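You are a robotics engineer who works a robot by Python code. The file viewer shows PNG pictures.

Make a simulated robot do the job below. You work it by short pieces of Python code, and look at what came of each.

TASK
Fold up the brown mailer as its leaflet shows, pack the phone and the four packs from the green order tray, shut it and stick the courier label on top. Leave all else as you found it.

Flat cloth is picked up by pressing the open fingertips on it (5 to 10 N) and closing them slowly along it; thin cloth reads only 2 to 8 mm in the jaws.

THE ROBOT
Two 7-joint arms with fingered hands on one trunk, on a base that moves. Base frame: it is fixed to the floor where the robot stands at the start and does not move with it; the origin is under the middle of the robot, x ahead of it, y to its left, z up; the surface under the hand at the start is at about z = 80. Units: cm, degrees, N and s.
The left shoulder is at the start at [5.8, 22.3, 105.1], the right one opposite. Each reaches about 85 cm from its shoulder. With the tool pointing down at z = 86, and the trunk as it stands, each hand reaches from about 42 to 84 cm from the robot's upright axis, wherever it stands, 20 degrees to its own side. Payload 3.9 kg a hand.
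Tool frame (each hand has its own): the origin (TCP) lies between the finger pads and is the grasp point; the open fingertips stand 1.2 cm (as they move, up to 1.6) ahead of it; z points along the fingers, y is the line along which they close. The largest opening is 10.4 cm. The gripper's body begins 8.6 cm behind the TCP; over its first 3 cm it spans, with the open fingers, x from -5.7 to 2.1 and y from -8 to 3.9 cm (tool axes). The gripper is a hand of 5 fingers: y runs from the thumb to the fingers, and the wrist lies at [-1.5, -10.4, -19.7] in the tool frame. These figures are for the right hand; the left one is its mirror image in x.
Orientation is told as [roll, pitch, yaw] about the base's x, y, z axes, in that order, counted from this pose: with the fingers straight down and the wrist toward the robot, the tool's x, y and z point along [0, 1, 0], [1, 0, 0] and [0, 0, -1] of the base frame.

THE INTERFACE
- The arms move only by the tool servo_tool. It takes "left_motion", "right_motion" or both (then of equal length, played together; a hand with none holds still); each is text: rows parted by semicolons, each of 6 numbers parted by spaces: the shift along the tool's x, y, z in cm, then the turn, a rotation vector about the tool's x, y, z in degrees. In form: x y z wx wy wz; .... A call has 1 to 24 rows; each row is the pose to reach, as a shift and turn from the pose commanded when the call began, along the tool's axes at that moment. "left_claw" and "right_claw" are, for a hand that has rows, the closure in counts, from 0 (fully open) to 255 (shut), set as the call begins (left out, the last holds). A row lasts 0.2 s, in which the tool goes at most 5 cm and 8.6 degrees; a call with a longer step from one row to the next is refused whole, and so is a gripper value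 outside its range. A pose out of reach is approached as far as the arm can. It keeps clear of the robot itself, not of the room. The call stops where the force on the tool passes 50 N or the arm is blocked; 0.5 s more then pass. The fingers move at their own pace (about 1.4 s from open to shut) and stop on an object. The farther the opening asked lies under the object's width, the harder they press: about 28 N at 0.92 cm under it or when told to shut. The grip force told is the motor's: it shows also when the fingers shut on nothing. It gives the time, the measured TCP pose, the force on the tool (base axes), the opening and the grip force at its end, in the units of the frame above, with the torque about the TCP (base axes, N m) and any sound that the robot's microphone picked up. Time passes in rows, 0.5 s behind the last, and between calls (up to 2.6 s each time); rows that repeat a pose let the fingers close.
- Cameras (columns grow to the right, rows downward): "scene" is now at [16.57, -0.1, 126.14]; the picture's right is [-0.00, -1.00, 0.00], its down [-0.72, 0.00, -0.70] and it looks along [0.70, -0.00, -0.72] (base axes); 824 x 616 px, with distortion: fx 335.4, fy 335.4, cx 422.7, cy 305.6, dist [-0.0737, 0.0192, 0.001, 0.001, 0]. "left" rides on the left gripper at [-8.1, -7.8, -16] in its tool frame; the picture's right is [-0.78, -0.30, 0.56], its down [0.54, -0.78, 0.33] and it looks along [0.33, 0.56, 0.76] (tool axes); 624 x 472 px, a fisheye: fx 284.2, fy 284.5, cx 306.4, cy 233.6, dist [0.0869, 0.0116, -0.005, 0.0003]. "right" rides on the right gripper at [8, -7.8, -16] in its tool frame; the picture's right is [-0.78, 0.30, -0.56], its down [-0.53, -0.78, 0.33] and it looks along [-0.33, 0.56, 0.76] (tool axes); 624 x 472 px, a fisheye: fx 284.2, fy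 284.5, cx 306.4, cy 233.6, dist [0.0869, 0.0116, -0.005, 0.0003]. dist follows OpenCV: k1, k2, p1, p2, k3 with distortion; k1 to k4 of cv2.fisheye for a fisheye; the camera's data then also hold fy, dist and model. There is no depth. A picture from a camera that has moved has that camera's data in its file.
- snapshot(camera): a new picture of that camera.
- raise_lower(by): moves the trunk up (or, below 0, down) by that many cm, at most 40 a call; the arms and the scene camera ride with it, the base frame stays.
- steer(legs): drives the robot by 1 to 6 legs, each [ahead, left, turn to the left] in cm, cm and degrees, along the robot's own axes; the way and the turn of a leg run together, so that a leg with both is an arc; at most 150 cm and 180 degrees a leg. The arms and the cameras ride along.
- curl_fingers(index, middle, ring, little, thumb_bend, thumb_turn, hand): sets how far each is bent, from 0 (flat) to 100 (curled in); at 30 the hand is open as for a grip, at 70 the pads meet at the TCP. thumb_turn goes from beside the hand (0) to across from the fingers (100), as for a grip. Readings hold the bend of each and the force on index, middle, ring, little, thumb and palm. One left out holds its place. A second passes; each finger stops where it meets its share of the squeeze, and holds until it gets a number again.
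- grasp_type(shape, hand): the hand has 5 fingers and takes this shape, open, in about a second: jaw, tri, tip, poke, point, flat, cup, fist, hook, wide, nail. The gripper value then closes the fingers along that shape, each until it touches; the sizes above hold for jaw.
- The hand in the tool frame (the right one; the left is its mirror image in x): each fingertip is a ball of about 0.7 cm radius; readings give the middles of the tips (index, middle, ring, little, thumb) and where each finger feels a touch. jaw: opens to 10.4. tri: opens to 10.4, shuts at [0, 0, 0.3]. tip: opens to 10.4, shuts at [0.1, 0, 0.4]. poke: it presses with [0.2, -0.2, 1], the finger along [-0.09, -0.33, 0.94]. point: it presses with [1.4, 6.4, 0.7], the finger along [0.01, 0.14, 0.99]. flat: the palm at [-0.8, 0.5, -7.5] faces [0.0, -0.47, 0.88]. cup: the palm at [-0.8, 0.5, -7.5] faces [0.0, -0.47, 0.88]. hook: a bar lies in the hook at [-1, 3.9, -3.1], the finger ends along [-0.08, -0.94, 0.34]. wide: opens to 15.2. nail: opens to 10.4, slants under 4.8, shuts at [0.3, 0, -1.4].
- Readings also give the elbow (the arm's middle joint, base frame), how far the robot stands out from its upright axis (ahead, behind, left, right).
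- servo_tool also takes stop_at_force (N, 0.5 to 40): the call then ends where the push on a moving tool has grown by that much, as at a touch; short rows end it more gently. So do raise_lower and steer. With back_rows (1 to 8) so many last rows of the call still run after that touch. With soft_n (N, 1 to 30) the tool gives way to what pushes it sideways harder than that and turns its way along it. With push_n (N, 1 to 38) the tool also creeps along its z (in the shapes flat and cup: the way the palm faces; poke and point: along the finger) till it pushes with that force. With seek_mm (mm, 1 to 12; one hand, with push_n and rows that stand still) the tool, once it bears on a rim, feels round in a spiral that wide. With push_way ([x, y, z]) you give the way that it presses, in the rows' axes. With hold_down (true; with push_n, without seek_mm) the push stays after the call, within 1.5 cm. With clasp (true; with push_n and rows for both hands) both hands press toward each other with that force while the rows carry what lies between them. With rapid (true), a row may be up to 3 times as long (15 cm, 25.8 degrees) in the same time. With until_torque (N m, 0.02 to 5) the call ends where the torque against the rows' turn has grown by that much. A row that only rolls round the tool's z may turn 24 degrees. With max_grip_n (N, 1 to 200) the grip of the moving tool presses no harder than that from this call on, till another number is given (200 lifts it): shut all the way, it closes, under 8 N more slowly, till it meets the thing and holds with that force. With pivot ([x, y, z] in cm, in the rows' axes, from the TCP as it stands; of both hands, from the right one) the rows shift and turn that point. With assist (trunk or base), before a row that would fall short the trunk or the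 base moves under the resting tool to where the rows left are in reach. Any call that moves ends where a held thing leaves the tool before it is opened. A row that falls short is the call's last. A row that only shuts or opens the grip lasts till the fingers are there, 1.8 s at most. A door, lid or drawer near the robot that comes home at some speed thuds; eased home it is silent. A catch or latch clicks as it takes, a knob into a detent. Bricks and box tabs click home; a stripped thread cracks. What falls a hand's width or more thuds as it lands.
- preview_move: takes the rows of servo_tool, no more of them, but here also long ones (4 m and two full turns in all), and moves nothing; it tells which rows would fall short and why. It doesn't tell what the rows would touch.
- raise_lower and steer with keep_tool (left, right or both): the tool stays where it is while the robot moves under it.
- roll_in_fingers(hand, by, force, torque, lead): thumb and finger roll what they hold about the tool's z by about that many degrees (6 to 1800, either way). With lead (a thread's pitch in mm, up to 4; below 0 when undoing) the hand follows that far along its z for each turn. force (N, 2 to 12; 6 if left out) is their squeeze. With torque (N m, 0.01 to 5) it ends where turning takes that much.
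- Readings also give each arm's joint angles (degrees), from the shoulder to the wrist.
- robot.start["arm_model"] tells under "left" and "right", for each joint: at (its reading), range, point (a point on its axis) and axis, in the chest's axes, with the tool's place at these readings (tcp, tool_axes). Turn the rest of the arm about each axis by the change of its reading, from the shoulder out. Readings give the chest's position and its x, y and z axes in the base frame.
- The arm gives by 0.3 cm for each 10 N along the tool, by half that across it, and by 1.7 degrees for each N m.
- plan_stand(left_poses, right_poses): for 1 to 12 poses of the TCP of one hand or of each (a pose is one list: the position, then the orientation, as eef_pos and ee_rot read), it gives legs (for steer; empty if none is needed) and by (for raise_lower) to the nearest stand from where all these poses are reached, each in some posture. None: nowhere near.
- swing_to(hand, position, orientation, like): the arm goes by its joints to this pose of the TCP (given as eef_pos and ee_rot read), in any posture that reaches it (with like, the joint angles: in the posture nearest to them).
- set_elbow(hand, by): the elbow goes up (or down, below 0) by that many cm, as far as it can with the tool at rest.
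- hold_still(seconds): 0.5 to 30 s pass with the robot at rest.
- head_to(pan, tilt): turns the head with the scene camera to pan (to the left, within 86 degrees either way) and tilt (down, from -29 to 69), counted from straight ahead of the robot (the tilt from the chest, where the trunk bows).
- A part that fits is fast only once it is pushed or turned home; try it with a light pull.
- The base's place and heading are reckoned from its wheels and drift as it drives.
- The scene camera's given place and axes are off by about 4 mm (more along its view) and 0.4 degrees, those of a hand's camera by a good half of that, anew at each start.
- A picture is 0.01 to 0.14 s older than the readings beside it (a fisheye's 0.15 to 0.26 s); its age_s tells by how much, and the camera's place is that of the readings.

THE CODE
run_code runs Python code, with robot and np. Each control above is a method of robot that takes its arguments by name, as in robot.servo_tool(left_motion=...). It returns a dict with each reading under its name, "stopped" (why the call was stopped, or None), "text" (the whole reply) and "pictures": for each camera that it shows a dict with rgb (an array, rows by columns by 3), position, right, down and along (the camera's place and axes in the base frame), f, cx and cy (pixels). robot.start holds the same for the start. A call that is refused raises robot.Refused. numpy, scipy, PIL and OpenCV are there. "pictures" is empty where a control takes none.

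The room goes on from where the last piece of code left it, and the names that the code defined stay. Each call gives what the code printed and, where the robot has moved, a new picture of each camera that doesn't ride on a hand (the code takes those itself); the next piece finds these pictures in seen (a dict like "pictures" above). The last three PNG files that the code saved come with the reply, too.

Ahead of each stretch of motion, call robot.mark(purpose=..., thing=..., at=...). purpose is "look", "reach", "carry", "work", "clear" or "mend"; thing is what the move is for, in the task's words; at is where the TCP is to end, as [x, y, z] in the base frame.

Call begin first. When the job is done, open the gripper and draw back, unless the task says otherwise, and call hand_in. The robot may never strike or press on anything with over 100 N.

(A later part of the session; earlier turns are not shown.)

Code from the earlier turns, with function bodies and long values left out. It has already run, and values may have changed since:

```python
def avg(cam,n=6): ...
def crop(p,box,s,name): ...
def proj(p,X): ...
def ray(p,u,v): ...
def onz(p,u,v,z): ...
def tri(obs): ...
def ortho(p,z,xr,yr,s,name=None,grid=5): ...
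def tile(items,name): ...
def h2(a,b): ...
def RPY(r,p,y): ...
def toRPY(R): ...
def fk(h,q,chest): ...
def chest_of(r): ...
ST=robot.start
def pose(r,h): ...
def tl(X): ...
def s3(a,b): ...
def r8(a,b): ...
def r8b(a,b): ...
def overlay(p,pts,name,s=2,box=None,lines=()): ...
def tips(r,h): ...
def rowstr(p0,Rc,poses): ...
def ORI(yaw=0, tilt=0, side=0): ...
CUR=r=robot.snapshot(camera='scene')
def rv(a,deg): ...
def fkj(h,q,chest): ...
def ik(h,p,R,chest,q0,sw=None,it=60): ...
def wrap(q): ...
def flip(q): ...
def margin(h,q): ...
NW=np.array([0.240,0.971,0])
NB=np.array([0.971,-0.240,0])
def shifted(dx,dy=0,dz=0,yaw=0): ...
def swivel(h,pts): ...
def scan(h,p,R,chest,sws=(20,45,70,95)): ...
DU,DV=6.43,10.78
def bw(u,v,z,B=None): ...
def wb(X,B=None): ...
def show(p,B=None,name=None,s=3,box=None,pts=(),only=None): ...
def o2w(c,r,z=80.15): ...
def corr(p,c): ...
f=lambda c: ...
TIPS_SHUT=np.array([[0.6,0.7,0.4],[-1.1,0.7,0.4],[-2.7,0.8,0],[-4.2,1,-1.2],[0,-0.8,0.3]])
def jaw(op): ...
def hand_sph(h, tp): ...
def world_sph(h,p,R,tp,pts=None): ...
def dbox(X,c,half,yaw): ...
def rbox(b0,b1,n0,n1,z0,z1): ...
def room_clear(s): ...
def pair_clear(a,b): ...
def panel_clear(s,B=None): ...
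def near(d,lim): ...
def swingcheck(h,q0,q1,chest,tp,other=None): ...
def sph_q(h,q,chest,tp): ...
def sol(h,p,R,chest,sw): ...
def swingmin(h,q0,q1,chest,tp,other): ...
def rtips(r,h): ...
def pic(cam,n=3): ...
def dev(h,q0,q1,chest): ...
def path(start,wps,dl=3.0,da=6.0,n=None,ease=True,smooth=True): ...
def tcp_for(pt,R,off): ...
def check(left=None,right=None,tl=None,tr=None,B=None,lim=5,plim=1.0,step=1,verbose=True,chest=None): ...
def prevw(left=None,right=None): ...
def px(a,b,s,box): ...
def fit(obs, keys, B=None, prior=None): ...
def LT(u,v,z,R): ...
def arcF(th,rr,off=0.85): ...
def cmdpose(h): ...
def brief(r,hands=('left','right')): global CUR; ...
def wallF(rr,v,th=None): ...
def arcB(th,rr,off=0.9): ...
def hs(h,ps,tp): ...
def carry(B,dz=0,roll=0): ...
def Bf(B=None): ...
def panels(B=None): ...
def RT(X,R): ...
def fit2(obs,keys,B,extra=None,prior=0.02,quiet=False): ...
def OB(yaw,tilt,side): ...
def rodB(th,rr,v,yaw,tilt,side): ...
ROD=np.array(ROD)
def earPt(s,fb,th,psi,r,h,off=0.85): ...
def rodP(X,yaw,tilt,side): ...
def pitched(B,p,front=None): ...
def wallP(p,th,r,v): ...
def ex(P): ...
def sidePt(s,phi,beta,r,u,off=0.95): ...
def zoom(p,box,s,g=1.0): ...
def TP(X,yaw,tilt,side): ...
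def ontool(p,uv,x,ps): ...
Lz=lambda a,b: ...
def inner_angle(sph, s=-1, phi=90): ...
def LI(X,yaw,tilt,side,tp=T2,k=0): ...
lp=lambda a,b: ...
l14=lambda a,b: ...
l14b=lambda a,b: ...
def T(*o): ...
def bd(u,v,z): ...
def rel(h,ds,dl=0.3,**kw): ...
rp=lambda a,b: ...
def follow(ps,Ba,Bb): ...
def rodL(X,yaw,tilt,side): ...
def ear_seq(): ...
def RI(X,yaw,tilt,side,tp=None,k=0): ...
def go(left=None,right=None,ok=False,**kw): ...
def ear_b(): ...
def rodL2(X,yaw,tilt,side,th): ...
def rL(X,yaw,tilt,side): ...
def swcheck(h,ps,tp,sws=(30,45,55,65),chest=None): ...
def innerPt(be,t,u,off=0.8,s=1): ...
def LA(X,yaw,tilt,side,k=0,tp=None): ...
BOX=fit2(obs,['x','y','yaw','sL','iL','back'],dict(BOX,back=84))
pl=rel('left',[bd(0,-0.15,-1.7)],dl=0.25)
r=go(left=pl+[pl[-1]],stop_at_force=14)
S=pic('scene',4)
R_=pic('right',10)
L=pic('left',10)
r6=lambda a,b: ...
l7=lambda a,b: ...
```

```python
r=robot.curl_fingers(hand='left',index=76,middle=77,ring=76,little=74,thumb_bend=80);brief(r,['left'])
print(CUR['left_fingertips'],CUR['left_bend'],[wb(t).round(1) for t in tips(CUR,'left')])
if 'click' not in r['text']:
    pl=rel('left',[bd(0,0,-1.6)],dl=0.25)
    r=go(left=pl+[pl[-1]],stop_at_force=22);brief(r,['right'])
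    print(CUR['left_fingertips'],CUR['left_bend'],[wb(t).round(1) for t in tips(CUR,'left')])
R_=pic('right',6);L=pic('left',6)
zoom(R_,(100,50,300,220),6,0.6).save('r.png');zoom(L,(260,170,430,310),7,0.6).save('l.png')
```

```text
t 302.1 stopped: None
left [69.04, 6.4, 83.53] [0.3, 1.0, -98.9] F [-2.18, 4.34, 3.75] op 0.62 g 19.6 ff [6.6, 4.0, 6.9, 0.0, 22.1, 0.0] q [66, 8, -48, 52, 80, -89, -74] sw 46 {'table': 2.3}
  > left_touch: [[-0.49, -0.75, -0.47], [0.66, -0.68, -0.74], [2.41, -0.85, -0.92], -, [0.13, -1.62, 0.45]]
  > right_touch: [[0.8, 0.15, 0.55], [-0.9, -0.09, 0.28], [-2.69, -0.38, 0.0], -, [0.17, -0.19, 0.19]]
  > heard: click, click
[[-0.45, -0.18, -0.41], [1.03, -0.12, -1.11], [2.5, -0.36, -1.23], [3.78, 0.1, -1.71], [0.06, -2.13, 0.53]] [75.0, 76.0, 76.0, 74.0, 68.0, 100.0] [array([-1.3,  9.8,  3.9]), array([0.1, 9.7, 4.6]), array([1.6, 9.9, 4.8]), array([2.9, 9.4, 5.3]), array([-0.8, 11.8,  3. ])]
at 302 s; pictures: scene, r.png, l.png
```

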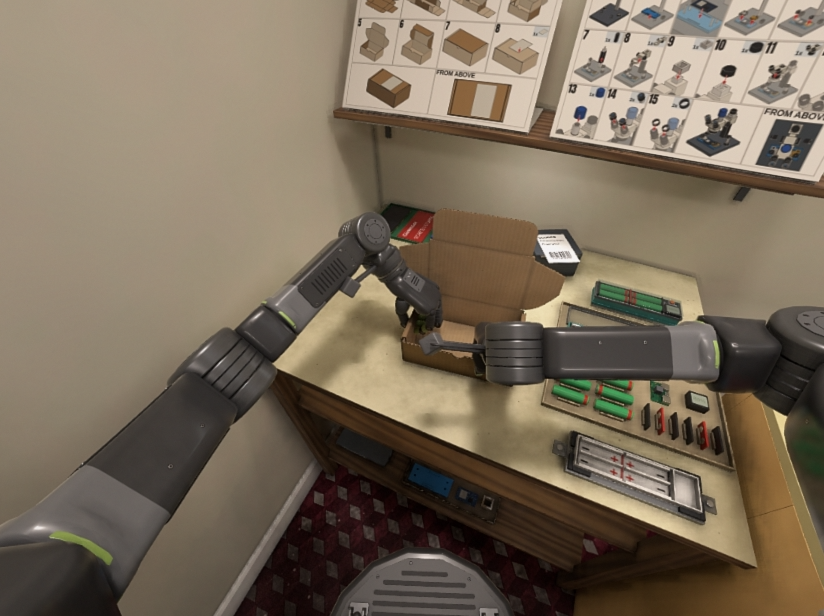

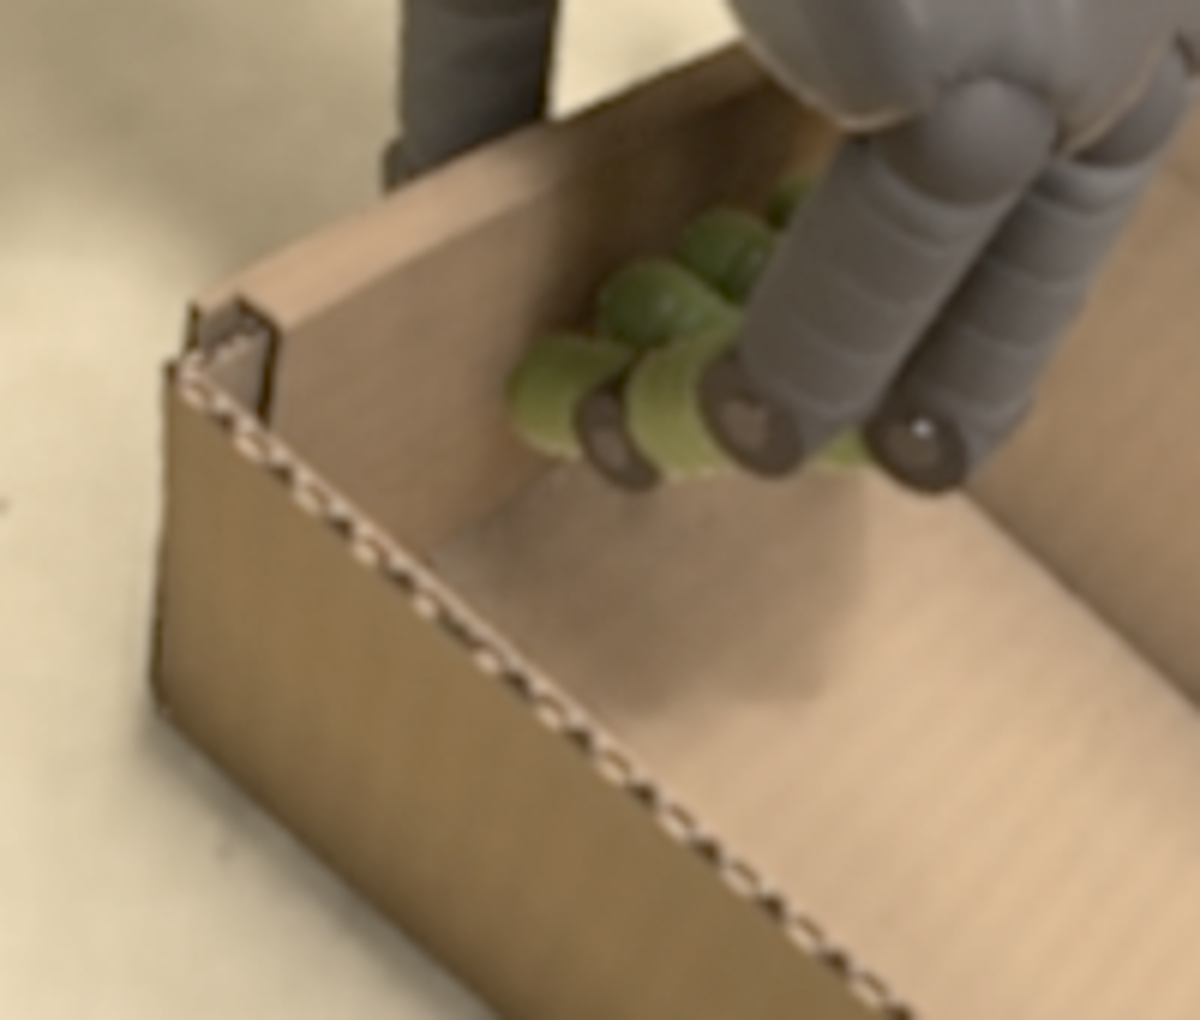

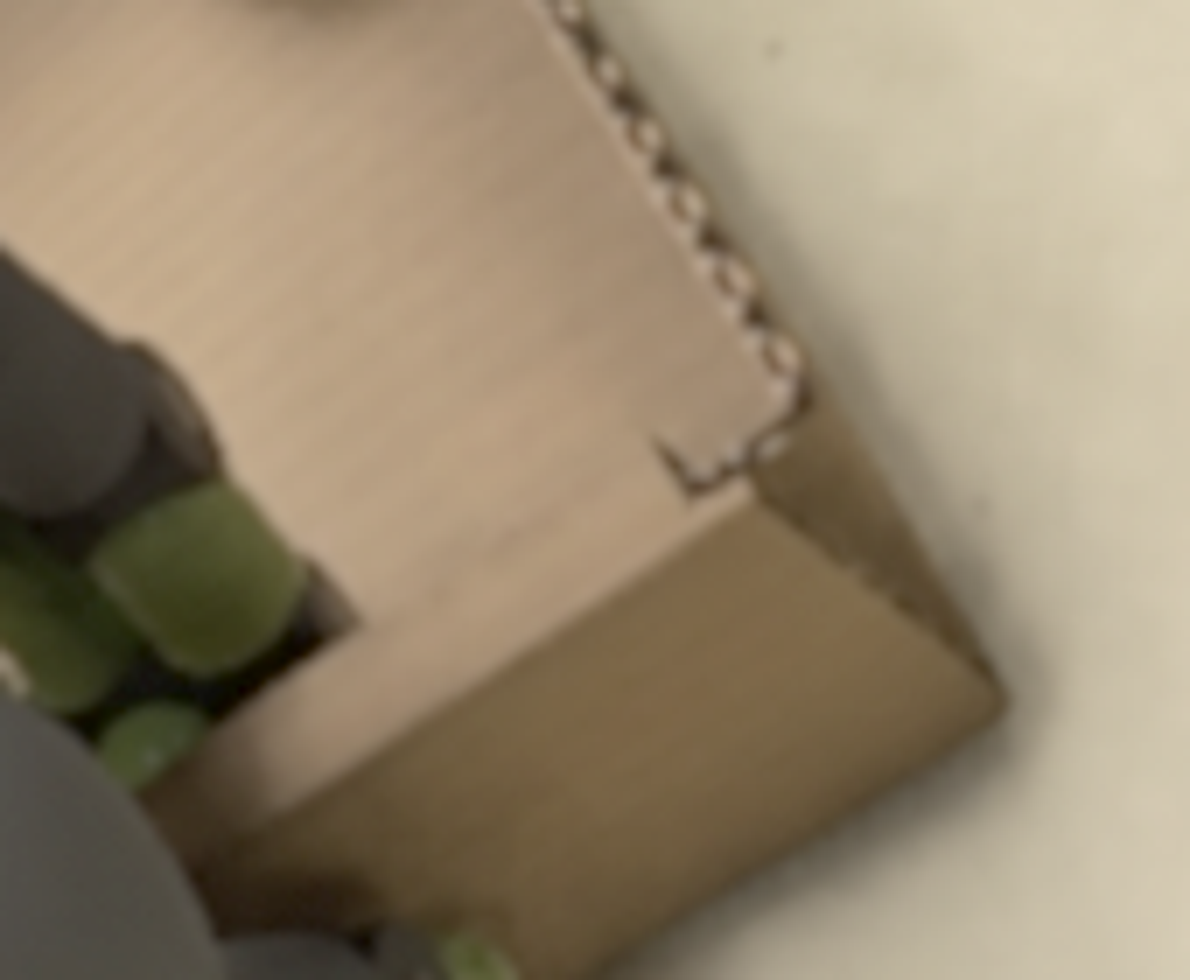

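```python
NBW=lambda b,w,z:b*NB+w*NW+[0,0,z]
items={'phone':(105.2,49.7),'red':(105.2,40.3),'blue':(105.3,32.5),'yellow':(105.9,23.9),'purple':(107.7,16.6)}
def P6(p,R): return [float(x) for x in np.r_[p,toRPY(R)].round(1)]
def ps(**kw):
    try: r=robot.plan_stand(**kw);return r['text'].replace('\n',' | ')[:260]
    except Exception as e: return 'ERR '+str(e)[:200]
for nm,h,yaw,side in [('R+76','right',76,-10),('R+76 lean25','right',76,-25),('L-104','left',-104,10),('L+76','left',76,-8),('Lnat','left',-14,0),('Rnat','right',-14,0)]:
    R=ORI(yaw,0,side);print(nm,'wrist off',((R@[1.5 if h=='left' else -1.5,-10.4,-19.7])@np.c_[NB,NW,[0,0,1]]).round(1))
    for sel in (list(items),['purple','yellow'],['phone','red']):
        print('  ',sel,ps(**{h+'_poses':[P6(NBW(*items[k],81.6),R) for k in sel]}))
print(ST.get('chest position'),ST.get('chest axes'),CUR['chest position'],CUR['stands out'])
```

```text
R+76 wrist off [ -2.  -10.4  19.7]
   ['phone', 'red', 'blue', 'yellow', 'purple'] legs: None | by: None
   ['purple', 'yellow'] legs: None | by: None
   ['phone', 'red'] legs: [[15.0, 22.5, 0.0], [0.0, 0.0, 60.0]] | by: -20.0
R+76 lean25 wrist off [ -7.  -10.4  18.5]
   ['phone', 'red', 'blue', 'yellow', 'purple'] legs: [[15.0, 22.5, 0.0], [0.0, 0.0, 30.0]] | by: -20.0
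   ['purple', 'yellow'] legs: [[7.5, 0.0, 0.0], [0.0, 0.0, 30.0]] | by: -20.0
   ['phone', 'red'] legs: [[15.0, 22.5, 0.0], [0.0, 0.0, 30.0]] | by: -20.0
L-104 wrist off [-1.9 10.4 19.7]
   ['phone', 'red', 'blue', 'yellow', 'purple'] legs: None | by: None
   ['purple', 'yellow'] legs: None | by: None
   ['phone', 'red'] legs: None | by: None
L+76 wrist off [ -4.2 -10.4  19.3]
   ['phone', 'red', 'blue', 'yellow', 'purple'] legs: None | by: None
   ['purple', 'yellow'] legs: [[7.5, 0.0, 0.0], [0.0, 0.0, -60.0]] | by: -20.0
   ['phone', 'red'] legs: None | by: None
Lnat wrist off [-10.4   1.5  19.7]
   ['phone', 'red', 'blue', 'yellow', 'purple'] legs: None | by: None
   ['purple', 'yellow'] legs: [[7.5, 0.0, 0.0], [0.0, 0.0, -60.0]] | by: -20.0
   ['phone', 'red'] legs: None | by: None
Rnat wrist off [-10.4  -1.5  19.7]
   ['phone', 'red', 'blue', 'yellow', 'purple'] legs: [[15.0, 22.5, 0.0], [0.0, 0.0, 30.0]] | by: -20.0
   ['purple', 'yellow'] legs: [[15.0, 22.5, 0.0], [0.0, 0.0, 30.0]] | by: -20.0
   ['phone', 'red'] legs: [[15.0, 22.5, 0.0], [0.0, 0.0, 60.0]] | by: -20.0
[2.13, -0.04, 105.59] [[0.9857, 0.0001, -0.1688], [0.0, 1.0, 0.0005], [0.1688, -0.0005, 0.9857]] [13.91, -3.5, 114.83] [64.5, 38.7, 33.7, 46.0]
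at 302 s; pictures: scene
```

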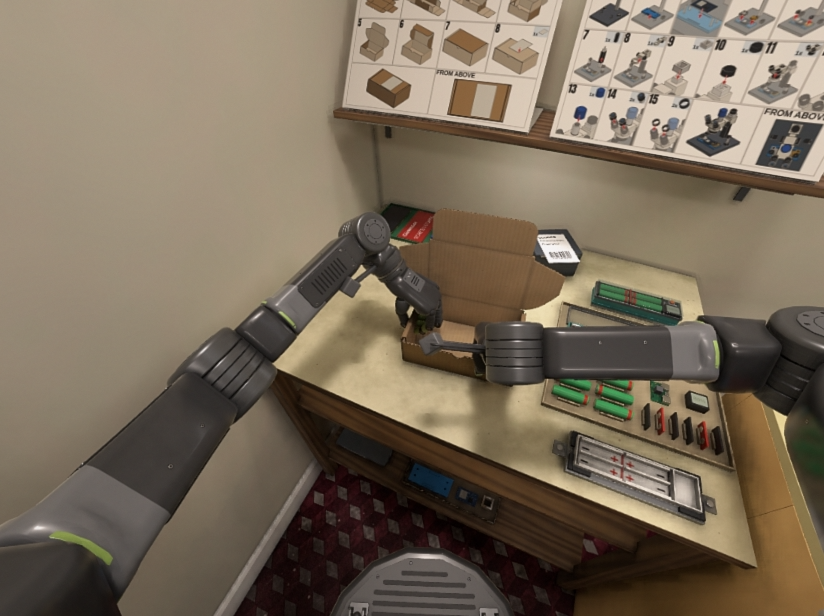

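```python
def chest_at(nb,nw,head,base=None):
    ch=chest_of(CUR);x,y,h0=CUR['robot x, y, heading'];Rz=rv([0,0,1],head-h0)
    return Rz@(ch[0]-[x,y,0])+NBW(nb,nw,0),Rz@ch[1]
def ikrep(h,ps,tp,ch,sws=(35,50,65),q0=None,B=None,lim=3.5):
    q=np.array(q0 if q0 is not None else CUR[h+'_joint angles'],float);out=''
    for sw in sws:
        q1,e,pts=ik(h,ps[0],ps[1],ch,q,sw,it=120);s=world_sph(h,*ps,tp,pts);d=near(room_clear(s),lim);d.pop('table',None)
        if B is not None: d.update(near(panel_clear(s,B),2.0))
        out+=f'\n    sw{sw} '+(f'FAIL{e:.1f} ' if e>.3 else '')+f'{q1.round().astype(int).tolist()} m{margin(h,q1).min():.0f} d{np.linalg.norm(pts[5]-pts[1]):.0f} {d}'
    return out
o=bw(0,0.25,0);BOX.update(x=o[0],y=o[1],sL=90,iL=180,efL=90,ebL=90)
Bn=dict(BOX);B5=dict(BOX,yaw=-80,wingL=92);c=NBW(64.5,8.5,0);B5.update(x=c[0],y=c[1])
pr=pose(CUR,'right')
for t in (0.5,0.75,1):
    Bi=dict(B5,x=Bn['x']+t*(B5['x']-Bn['x']),y=Bn['y']+t*(B5['y']-Bn['y']),yaw=Bn['yaw']+t*(B5['yaw']-Bn['yaw']))
    print('right turn',t,ikrep('right',follow(pr,Bn,Bi),TIPS_SHUT,chest_of(CUR),(75,92,110),B=Bi))
print('box corners',[(round(p@NB,1),round(p@NW,1)) for p in panels(B5)['base']])
ch=chest_at(18.5,0,-40);qn=[45,20,-40,80,60,-75,-30]
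print('rim',ikrep('left',(NBW(97,34,81.5),ORI(-14,10,0)),TIPS_SHUT,ch,q0=[45,20,-40,60,10,-45,20]))
for k,(b,w) in {'phone':(76,41.5),'blue':(83.5,26),'purple':(92,12.6)}.items():
    print(k,ikrep('left',(NBW(b,w,81.5),ORI(-79,0,0)),jaw(7),ch,q0=qn,B=B5))
for z in (82,90): print('place',z,ikrep('left',(bw(0,-1,z-80,B5),ORI(-80,0,0)),jaw(7),ch,q0=qn,B=B5))
```

```text
right turn 0.5 
    sw75 [71, 18, -86, 109, 37, -116, 123] m-1 d40 {'front': (-0.4, 28), 'efR': (1.2, 21), 'sR': (1.5, 21), 'pR': (0.9, 23), 'iR': (0.8, 21)}
    sw92 [85, 17, -101, 109, 50, -107, 134] m8 d40 {'front': (-0.4, 28), 'efR': (1.2, 21), 'sR': (1.5, 21), 'pR': (0.9, 23), 'iR': (0.8, 21)}
    sw110 [98, 13, -116, 109, 61, -94, 143] m21 d40 {'front': (-0.4, 28), 'efR': (1.2, 21), 'sR': (1.5, 21), 'pR': (0.9, 23), 'iR': (0.8, 21)}
right turn 0.75 
    sw75 [72, 11, -87, 99, 45, -123, 139] m-8 d44 {'front': (-0.4, 28), 'wingR': (1.3, 54), 'efR': (1.2, 21), 'sR': (1.5, 21), 'pR': (0.9, 23), 'iR': (0.8, 21)}
    sw92 [85, 10, -100, 99, 60, -112, 149] m3 d44 {'front': (-0.4, 28), 'efR': (1.2, 21), 'sR': (1.5, 21), 'pR': (0.9, 23), 'iR': (0.8, 21)}
    sw110 [98, 6, -115, 99, 72, -99, 155] m16 d44 {'front': (-0.4, 28), 'efR': (1.2, 21), 'sR': (1.5, 21), 'pR': (0.9, 23), 'iR': (0.8, 21)}
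right turn 1 
    sw75 [73, 6, -86, 88, 54, -126, 154] m-11 d48 {'front': (-0.4, 28), 'lid': (-0.1, 55), 'flap': (-0.7, 55), 'wingR': (-0.1, 55), 'efR': (1.2, 21), 'sR': (1.5, 21), 'pR': (0.9, 23), 'iR': (0.8, 21)}
    sw92 [85, 5, -100, 88, 69, -115, 161] m-0 d48 {'front': (-0.4, 28), 'flap': (-0.3, 55), 'efR': (1.2, 21), 'sR': (1.5, 21), 'pR': (0.9, 23), 'iR': (0.8, 21)}
    sw110 [96, 2, -114, 88, 83, -103, 164] m8 d48 {'front': (-0.4, 28), 'efR': (1.2, 21), 'sR': (1.5, 21), 'pR': (0.9, 23), 'iR': (0.8, 21)}
box corners [(np.float64(52.1), np.float64(10.0)), (np.float64(57.3), np.float64(-1.7)), (np.float64(77.0), np.float64(7.0)), (np.float64(71.8), np.float64(18.7))]
rim 
    sw35 [34, 45, 6, 58, 35, -52, -1] m56 d57 {}
    sw50 [34, 52, -7, 58, 43, -48, 7] m56 d57 {}
    sw65 [37, 59, -23, 58, 50, -42, 14] m56 d57 {}
phone 
    sw35 [7, 51, 39, 67, 72, -98, -76] m17 d55 {'wallL': -1.4}
    sw50 [-1, 57, 33, 67, 85, -89, -74] m26 d55 {'wallL': -1.4}
    sw65 [-9, 64, 28, 67, 97, -81, -74] m34 d55 {'wallL': -1.4}
blue 
    sw35 [26, 46, 13, 70, 68, -88, -60] m27 d54 {}
    sw50 [24, 54, 2, 70, 80, -79, -57] m36 d54 {}
    sw65 [26, 62, -12, 70, 92, -70, -56] m45 d54 {}
purple 
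    sw35 [54, 37, -14, 46, 65, -76, -57] m39 d60 {'printer': 1.8}
    sw50 [57, 42, -30, 46, 78, -70, -55] m44 d60 {'printer': 1.8}
    sw65 [62, 46, -47, 46, 92, -64, -55] m44 d60 {'printer': 1.8}
place 82 
    sw35 [2, 32, 9, 126, 54, -88, -22] m18 d32 {'base': (0.6, 7), 'front': (1.4, 29), 'back': (1.1, 9), 'lid': (1.9, 18)}
    sw50 [0, 45, 2, 126, 59, -77, -14] m18 d32 {'base': (0.6, 7), 'front': (1.4, 29), 'back': (1.1, 9), 'lid': (1.9, 18)}
    sw65 [1, 58, -7, 126, 62, -65, -7] m18 d32 {'base': (0.6, 7), 'front': (1.4, 29), 'back': (1.1, 9), 'lid': (1.9, 18)}
place 90 
    sw35 [12, 37, 10, 130, 62, -98, -11] m14 d30 {}
    sw50 [10, 50, 4, 130, 67, -86, -5] m14 d30 {}
    sw65 [10, 64, -4, 130, 72, -73, 0] m14 d30 {}
at 302 s; pictures: none, as the robot has not moved
```

```python
B6=dict(BOX,yaw=-14,wingL=92);c=NBW(65,9.3,0);B6.update(x=c[0],y=c[1])
print([(round(p@NB,1),round(p@NW,1)) for p in panels(BOX)['base']])
for nb,nw,hd in [(18.5,5,-38)]:
    ch=chest_at(nb,nw,hd);sh=fkj('left',np.array(CUR['left_joint angles']),ch)[2][1];print('==== shoulder',round(sh@NB,1),round(sh@NW,1),sh[2].round(1))
    print('rim',ikrep('left',(NBW(97,34,81.5),ORI(-14,10,0)),TIPS_SHUT,ch,(35,60),q0=[45,20,-40,60,10,-45,20]))
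    print('rim pulled',ikrep('left',(NBW(75.5,33,81.5),ORI(-14,10,0)),TIPS_SHUT,ch,(35,60),q0=[45,20,-40,60,10,-45,20],B=B6))
    for k,(b,w,yaw,op) in {'phone':(83.7,48.7,76,8),'red':(83.7,39.3,76,8.5),'blue+':(83.8,31.5,76,6),'blue-':(83.8,31.5,-104,6),'yellow':(84.4,22.9,-86,7),'purple':(86.2,15.6,-104,6)}.items():
        print(k,ikrep('left',(NBW(b,w,81.5),ORI(yaw,0,0)),jaw(op),ch,(30,45,65),q0=[45,20,-40,70,60,-75,-60] if yaw<0 else [30,40,0,70,-40,-60,130],B=B6))
    for z in (82,90): print('place',z,ikrep('left',(bw(0,-1,z-80,B6),ORI(-14,0,0)),jaw(7),ch,q0=[30,30,-20,120,0,-80,40],B=B6))
```

```text
[(np.float64(62.1), np.float64(2.2)), (np.float64(74.9), np.float64(3.5)), (np.float64(72.6), np.float64(24.9)), (np.float64(59.8), np.float64(23.6))]
==== shoulder 30.3 24.5 114.6
rim 
    sw35 [38, 41, -1, 61, 29, -54, 7] m59 d56 {}
    sw60 [42, 53, -26, 61, 41, -46, 21] m59 d56 {}
rim pulled 
    sw35 [-6, 30, 26, 117, 23, -72, 16] m27 d37 {}
    sw60 [-16, 49, 18, 117, 26, -62, 37] m27 d37 {'wallL': 0.6}
phone 
    sw30 [35, 41, 7, 65, -8, -103, 82] m12 d55 {'wallL': 3.0}
    sw45 [35, 49, -6, 65, 6, -103, 90] m12 d55 {'wallL': 3.0}
    sw65 [40, 59, -27, 65, 25, -100, 101] m15 d55 {'wallL': 3.0}
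red 
    sw30 [38, 35, -1, 70, -9, -112, 90] m3 d54 {}
    sw45 [40, 43, -15, 70, 7, -112, 99] m3 d54 {}
    sw65 [47, 53, -37, 70, 27, -109, 111] m6 d54 {}
blue+ 
    sw30 [43, 30, -9, 70, -8, -117, 97] m-2 d54 {'lid': (-2.0, 57), 'flap': (-1.5, 57), 'wingL': (-2.0, 57)}
    sw45 [45, 38, -23, 70, 8, -117, 107] m-2 d54 {'lid': (-1.0, 57), 'flap': (-0.5, 57), 'wingL': (-0.9, 57)}
    sw65 [54, 47, -46, 70, 30, -113, 119] m2 d54 {'lid': (0.1, 57), 'flap': (0.4, 57), 'wingL': (0.3, 57)}
blue- 
    sw30 [46, 44, 2, 48, 67, -100, -89] m15 d59 {}
    sw45 [46, 50, -12, 48, 81, -94, -87] m21 d59 {}
    sw65 [51, 57, -35, 48, 99, -86, -87] m29 d59 {}
yellow 
    sw30 [37, 38, 2, 67, 63, -89, -60] m26 d55 {}
    sw45 [38, 46, -11, 67, 75, -81, -57] m34 d55 {}
    sw65 [44, 56, -33, 67, 91, -69, -55] m46 d55 {}
purple 
    sw30 [53, 32, -11, 49, 66, -91, -76] m24 d59 {}
    sw45 [56, 38, -27, 49, 79, -85, -74] m30 d59 {}
    sw65 [62, 44, -49, 49, 97, -76, -74] m39 d59 {}
place 82 
    sw35 [18, 28, -27, 128, 2, -105, 55] m10 d31 {'base': (0.6, 7), 'front': (1.4, 29), 'back': (1.1, 9), 'lid': (1.9, 18)}
    sw50 [26, 39, -39, 128, 11, -103, 69] m12 d31 {'base': (0.6, 7), 'front': (1.4, 29), 'back': (1.1, 9), 'lid': (1.9, 18)}
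    sw65 [40, 48, -56, 128, 20, -100, 83] m15 d31 {'base': (0.6, 7), 'front': (1.4, 29), 'back': (1.1, 9), 'lid': (1.9, 18)}
place 90 
    sw35 [30, 28, -25, 133, 10, -120, 54] m-5 d29 {}
    sw50 [38, 39, -37, 133, 22, -116, 69] m-1 d29 {}
    sw65 [51, 48, -53, 133, 32, -110, 83] m5 d29 {}
at 302 s; pictures: none, as the robot has not moved
```

```python
p0=cmdpose('left');print(wb(p0[0]),wb(pose(CUR,'left')[0]))
Wr=[(p0[0]+bd(0,0.7,1.2),p0[1]),TP((-1.4,10.8,9.3),-86,2,0),TP((-2.5,15,12),-60,8,0),TP((-2.5,21,12.5),-28,14,0)]
Lp=[p0]+path(p0,Wr,dl=1.8,da=6.5);print(len(Lp))
check(left=Lp,tl=jaw(4.2),lim=3,plim=0.9,step=2);swcheck('left',Wr[-1],ROD,(45,55,65))
print(near(panel_clear(hs('left',Wr[-1],ROD),BOX),3))
```

```text
[-0.80814452  9.26791285  3.335     ] [-0.88534657  9.379863    3.53      ]
17
0  l:[69.1  6.3 83.3] {'table': 2.2}{'efL': (0.8, 28), 'sL': (0.5, 28)} pair 6.9
2  l:[69.2  7.1 85.1] {}{} pair 7.7
4  l:[68.9  7.5 87.8] {}{} pair 8.2
6  l:[68.6  8.4 90. ] {}{} pair 9.1
8  l:[68.3 10.6 91.5] {}{} pair 11.6
10  l:[68.2 13.1 92.1] {}{} pair 14.2
12  l:[68.4 15.1 92.4] {}{} pair 13.8
14  l:[68.7 16.8 92.5] {}{} pair 13.5
16  l:[69.  18.1 92.5] {}{} pair 13.3
   (45, [48, 34, -31, 98, 60, -68, -8], {})
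   (55, [53, 40, -41, 98, 65, -61, -4], {'wallL': 2.0})
   (65, [60, 45, -53, 98, 69, -54, -1], {'wallL': 0.1})
{'wingL': (1.5, 7)}
at 302 s; pictures: none, as the robot has not moved
```

```python
Wr[-1]=TP((-3,21.5,12.0),-20,15,0)
Lp=[p0]+path(p0,Wr,dl=1.8,da=6.5)
robot.mark(purpose='clear',thing='brown mailer (left inner wall)',at=Wr[-1][0].round(1).tolist())
r=go(left=Lp,left_claw=160);print(CUR['left_shape'],CUR['left_fingertips'])
robot.mark(purpose='reach',thing='brown mailer (left lid wing)',at=rodL((8.9,14.5,14.3),2,22,-1)[0].round(1).tolist())
r=robot.curl_fingers(hand='left',index=0,middle=0,ring=0,little=0,thumb_bend=36,thumb_turn=15);brief(r)
R_=pic('right');L=pic('left');S=pic('scene')
show(R_,BOX,'r.png',2);show(L,BOX,'l.png',2);show(S,BOX,'s.png',4,(240,170,660,470))
```

```text
t 307.2 stopped: None
left [68.52, 18.63, 92.08] [-0.2, -14.9, -27.9] F [0.7, 0.1, 0.4] op 3.93 g 0.1 ff [0.1, 0.0, 0.0, 0.0, 0.1, 0.0] q [44, 34, -30, 103, 51, -67, 2] sw 45 {}
  > right_touch: [[0.76, 0.21, 0.51], [-0.89, -0.15, 0.26], [-2.73, -0.39, -0.03], -, [0.15, -0.19, 0.24]]
jaw [[-0.56, 2.54, 0.37], [1.1, 2.6, 0.33], [2.64, 2.76, 0.08], [4.2, 2.88, -1.19], [-0.01, -2.81, 0.23]]
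t 309.4 stopped: None
left [68.52, 18.58, 92.03] [-0.2, -14.9, -27.9] F [-0.03, 0.02, 0.18] op 13.41 g 0.1 ff [0.0, 0.0, 0.0, 0.1, 0.0, 0.1] q [44, 34, -30, 103, 51, -67, 2] sw 45 {}
right [61.5, -6.53, 84.14] [0.8, -1.0, 2.0] F [1.07, 0.16, 17.86] op 0.0 g 27.9 ff [19.3, 7.6, 3.2, 0.0, 26.9, 0.0] q [82, 35, -99, 118, 36, -82, 96] sw 91 {}
  > right_touch: [[0.76, 0.23, 0.55], [-0.92, -0.08, 0.35], [-2.69, -0.43, 0.02], -, [0.13, -0.19, 0.18]]
at 309 s; pictures: scene, r.png, l.png, s.png
```

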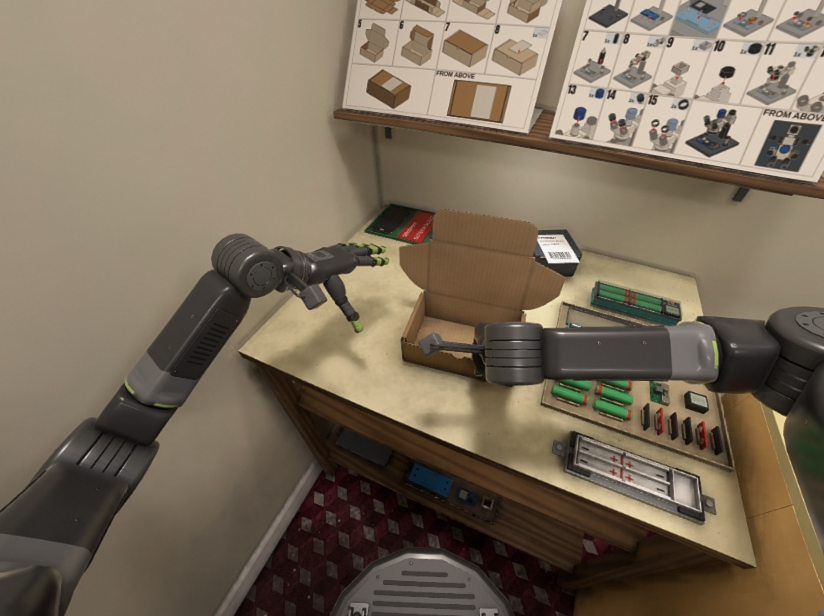

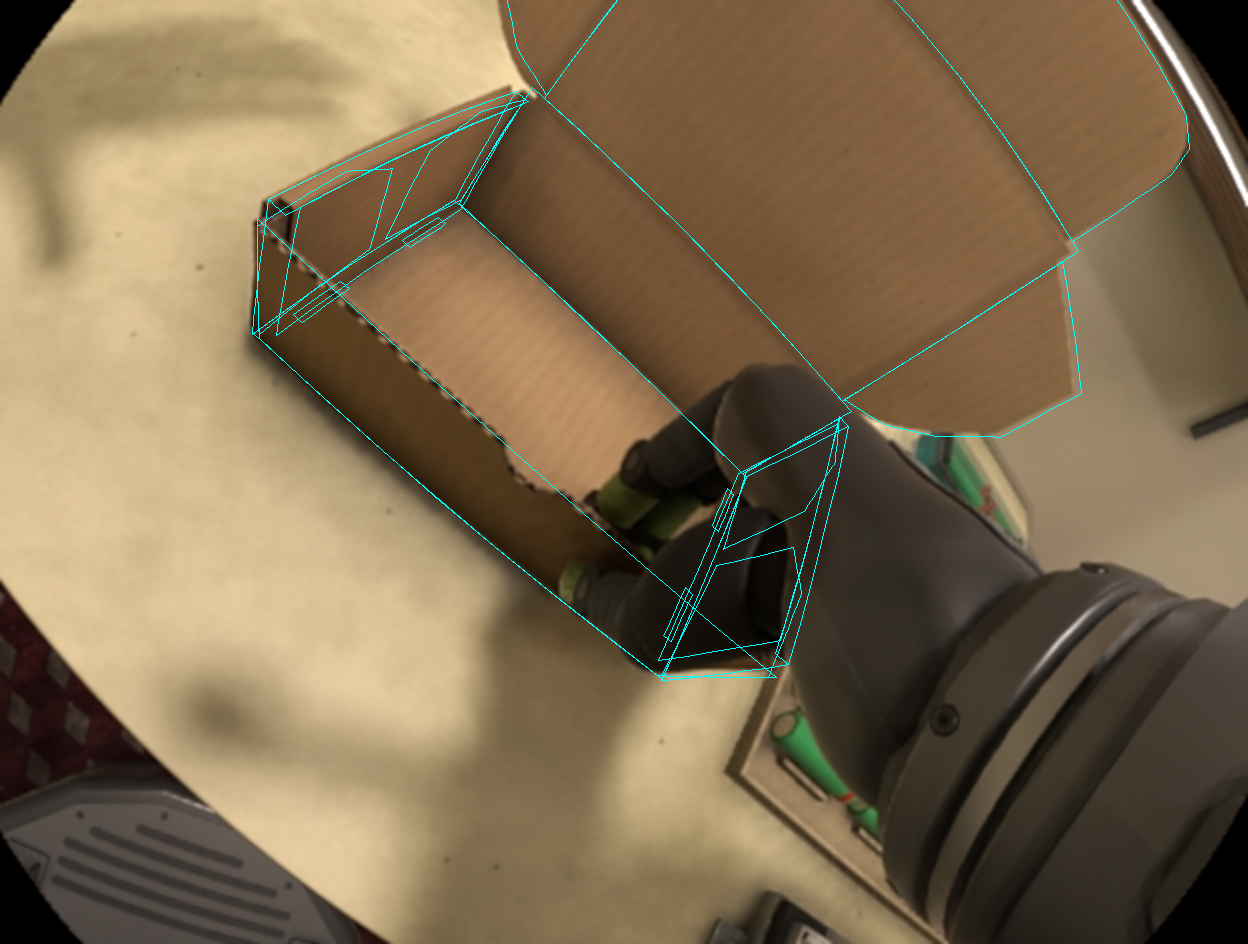

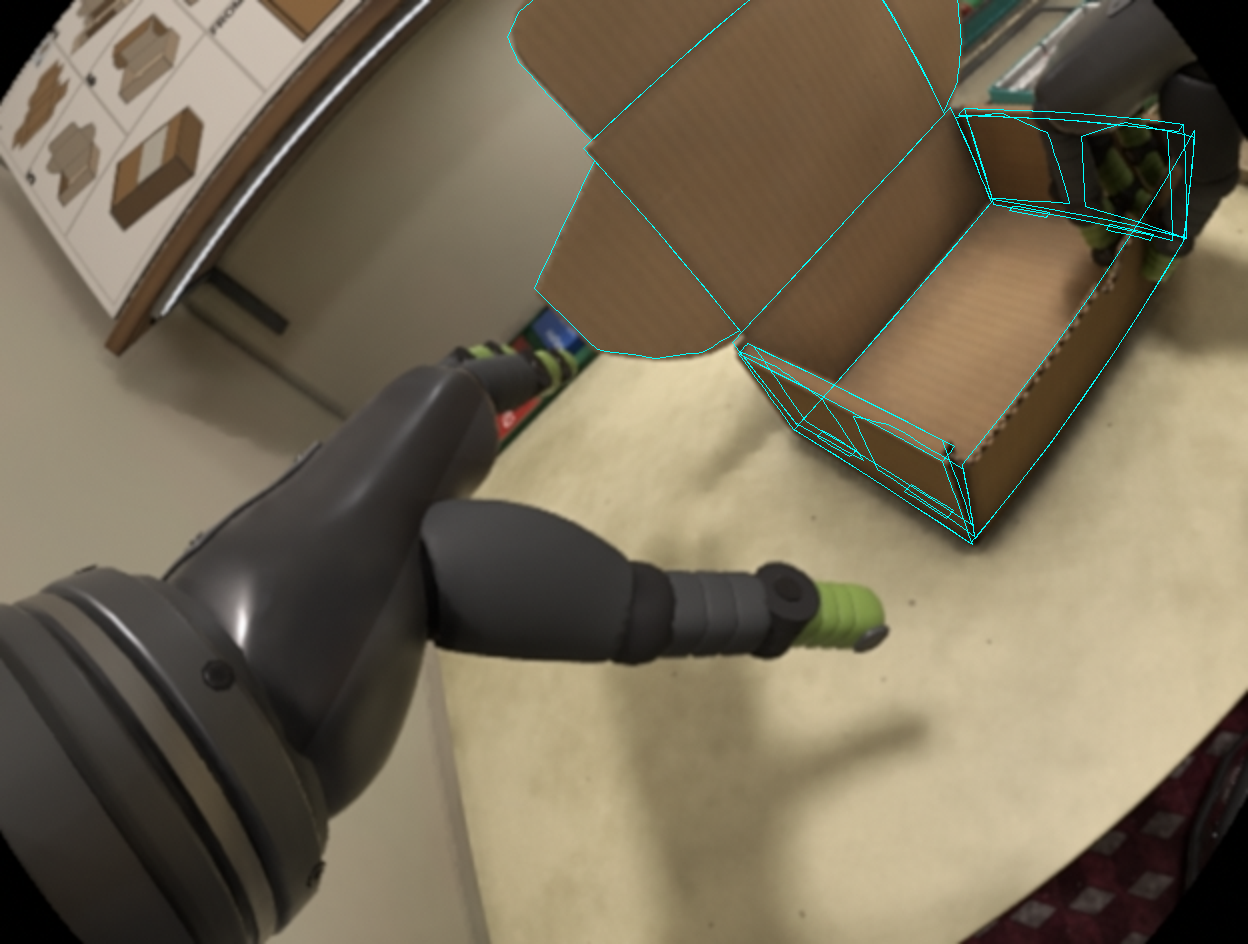

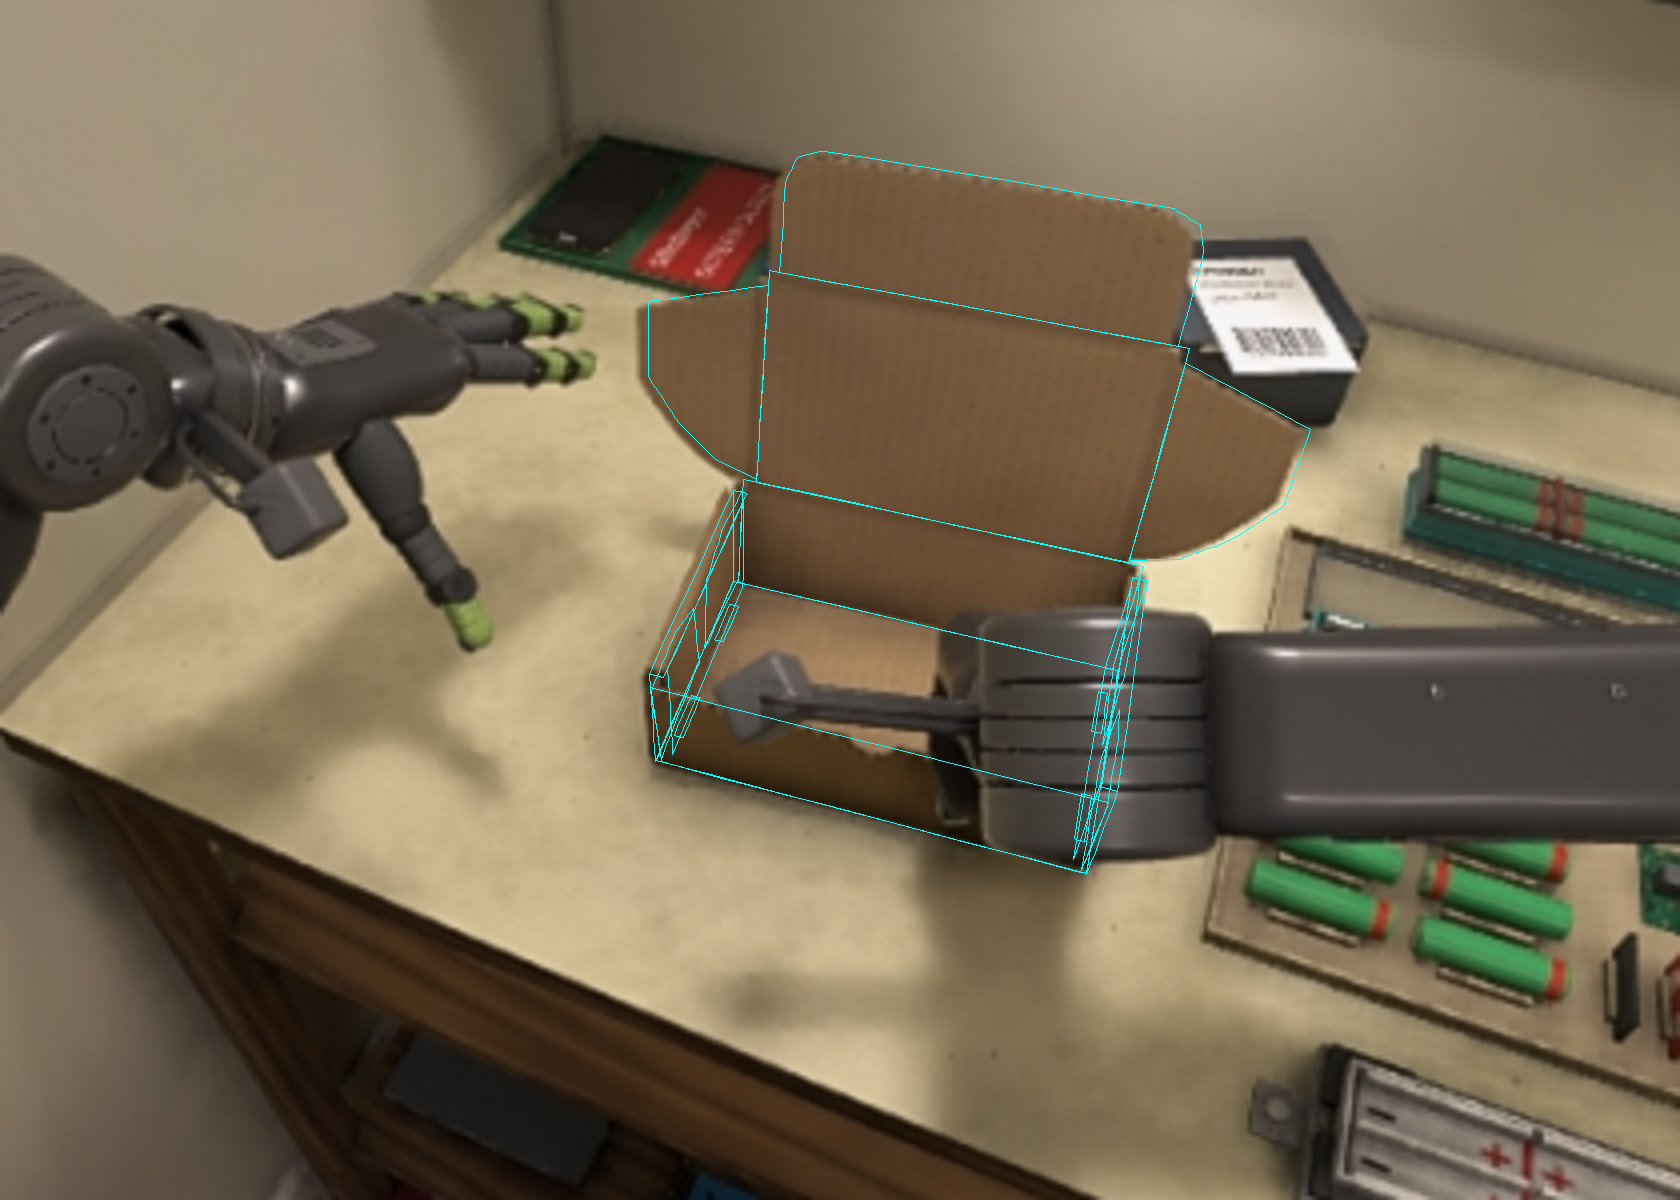

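```python
o=bw(0,0.2,0);BOX.update(x=o[0],y=o[1],yaw=-7.6,lid=-1)
def wingPt(s,back,lid,psi,r,a,off=0.9):
    b,t,p=np.radians(back),np.radians(back+lid),np.radians(psi);w=np.array([np.cos(t),0,np.sin(t)]);n=np.array([-np.sin(t),0,np.cos(t)]);V=np.array([0,s,0.])
    H=np.array([DU+7.3*np.cos(b),0,0.15+7.3*np.sin(b)])
    return H+a*w+9.75*V+r*(np.cos(p)*V+np.sin(p)*n)-off*(-np.sin(p)*V+np.cos(p)*n)
TH=ROD.copy();TH[4]=[10.3,-3.0,-6.2]
Wa=[rL((3,18.8,15.5),-6,19,-1),rL((8.4,18.3,14.6),0,21,-1),rL((10,15.5,14.0),2,22,-1)];Bw=[dict(BOX)]*3;Wb=[]
for back,lid,psi,yaw in [(84,-1,0,2),(89,3,20,3),(90,4,55,5),(88,2,90,7),(85,-1,125,7),(84,-3,155,4),(84,-4,176,2)]:
    Wb.append(rL(wingPt(1,back,lid,psi,4.3,6.5),yaw,22,-1));Bw.append(dict(BOX,back=back,lid=lid,wingL=psi))
check(left=Wa+Wb,tl=TH,B=Bw,lim=4,plim=1.2)
La=path(pose(CUR,'left'),Wa,dl=2.2,da=5);print(len(La));check(left=La,tl=TH,lim=3,plim=1.0,step=2)
```

```text
0  l:[81.3 24.2 90.4] {}{} pair 17.9
1  l:[85.8 23.6 89.7] {}{} pair 19.4
2  l:[86.8 20.9 89.2] {}{'wingL': (0.8, 29)} pair 17.5
3  l:[85.5 19.6 89. ] {}{'wingL': (-0.6, 30)} pair 16.3
4  l:[82.1 20.1 89.1] {}{'wingL': (0.0, 29)} pair 14.0
5  l:[78.9 19.6 88.9] {}{'wingL': (0.1, 28)} pair 11.0
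6  l:[77.7 17.6 89.2] {}{'wingL': (0.1, 28)} pair 8.7
7  l:[78.7 14.8 89.5] {}{'wingL': (0.0, 28)} pair 8.1
8  l:[80.8 12.5 89.5] {}{'wingL': (0.1, 28)} pair 9.2
9  l:[82.6 11.4 89.2] {}{'lid': (0.3, 28), 'wingL': (0.1, 28)} pair 9.4
12
0  l:[69.6 19.5 91.9] {}{} pair 11.3
2  l:[72.2 21.4 91.6] {}{} pair 13.8
4  l:[76.  23.3 91.2] {}{} pair 15.7
6  l:[80.5 24.2 90.6] {}{} pair 17.6
8  l:[84.9 23.9 89.9] {}{} pair 19.2
10  l:[86.5 22.3 89.4] {}{'wingL': (0.9, 28)} pair 18.7
11  l:[86.8 20.9 89.2] {}{'wingL': (0.8, 29)} pair 17.5
at 309 s; pictures: none, as the robot has not moved
```

```python
robot.mark(purpose='reach',thing='brown mailer (left lid wing)',at=Wa[-1][0].round(1).tolist())
r=go(left=La);print(CUR['left_fingertips'][4],CUR['left_bend'])
TH=rtips(CUR,'left');assert TH[4][0]>9.5
Wb=[rL(wingPt(1,back,lid,psi,4.3,6.5),yaw,22,-1) for back,lid,psi,yaw in [(84,-1,0,2),(89,3,20,3),(90,4,55,5),(88,2,90,7),(85,-1,125,7)]]
robot.mark(purpose='work',thing='brown mailer (fold the left lid wing in)',at=Wb[-1][0].round(1).tolist())
r=go(left=path(cmdpose('left'),Wb,dl=1.2,da=3.5));brief(r,['right']);print(CUR['left_fingertips'][4],wb(tips(CUR,'left')[4]))
R_=pic('right');L=pic('left');S=pic('scene');Bt=dict(BOX,back=86,wingL=125)
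show(R_,Bt,'r.png',2);show(L,Bt,'l.png',2);show(S,Bt,'s.png',4,(240,170,660,470))
```

```text
t 312.8 stopped: None
left [86.76, 21.04, 89.2] [-0.8, -21.8, -5.8] F [0.0, -0.7, 0.2] op 14.47 g 0.1 ff [0.0, 0.0, 0.0, 0.0, 0.0, 0.0] q [58, 14, -32, 60, 28, -46, 8] sw 34 {}
  > right_touch: [[0.79, 0.2, 0.58], [-0.9, -0.09, 0.28], [-2.75, -0.39, 0.03], -, [0.25, -0.22, 0.26]]
[-10.12, -3.17, -5.68] [0.0, 0.0, 0.0, 0.0, 37.0, 19.0]
t 316.3 stopped: None
left [78.55, 14.53, 90.07] [-1.3, -21.9, 0.0] F [2.3, 1.4, 0.4] op 14.27 g 1.0 ff [0.0, 0.0, 0.0, 0.0, 2.2, 0.0] q [46, 13, -33, 88, 9, -64, 28] sw 32 {}
  > left_touch: [-, -, -, -, [-8.36, -3.8, -7.04]]
  > right_touch: [[0.71, 0.04, 0.5], [-0.85, -0.13, 0.53], [-2.52, -0.48, 0.04], -, [0.17, -0.28, 0.07]]
t 316.3 stopped: None
right [61.28, -6.4, 84.06] [0.8, -0.7, 2.2] F [-5.1, 0.4, 16.7] op 0.0 g 28.0 ff [18.9, 7.4, 2.2, 0.1, 30.1, 0.1] q [82, 35, -99, 118, 36, -83, 96] sw 91 {'table': 2.9}
  > left_touch: [-, -, -, -, [-8.36, -3.8, -7.04]]
  > right_touch: [[0.71, 0.04, 0.5], [-0.85, -0.13, 0.53], [-2.52, -0.48, 0.04], -, [0.17, -0.28, 0.07]]
[-10.43, -2.38, -6.51] [ 4.19416054  7.68690129 15.44050126]
at 316 s; pictures: scene, r.png, l.png, s.png
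```

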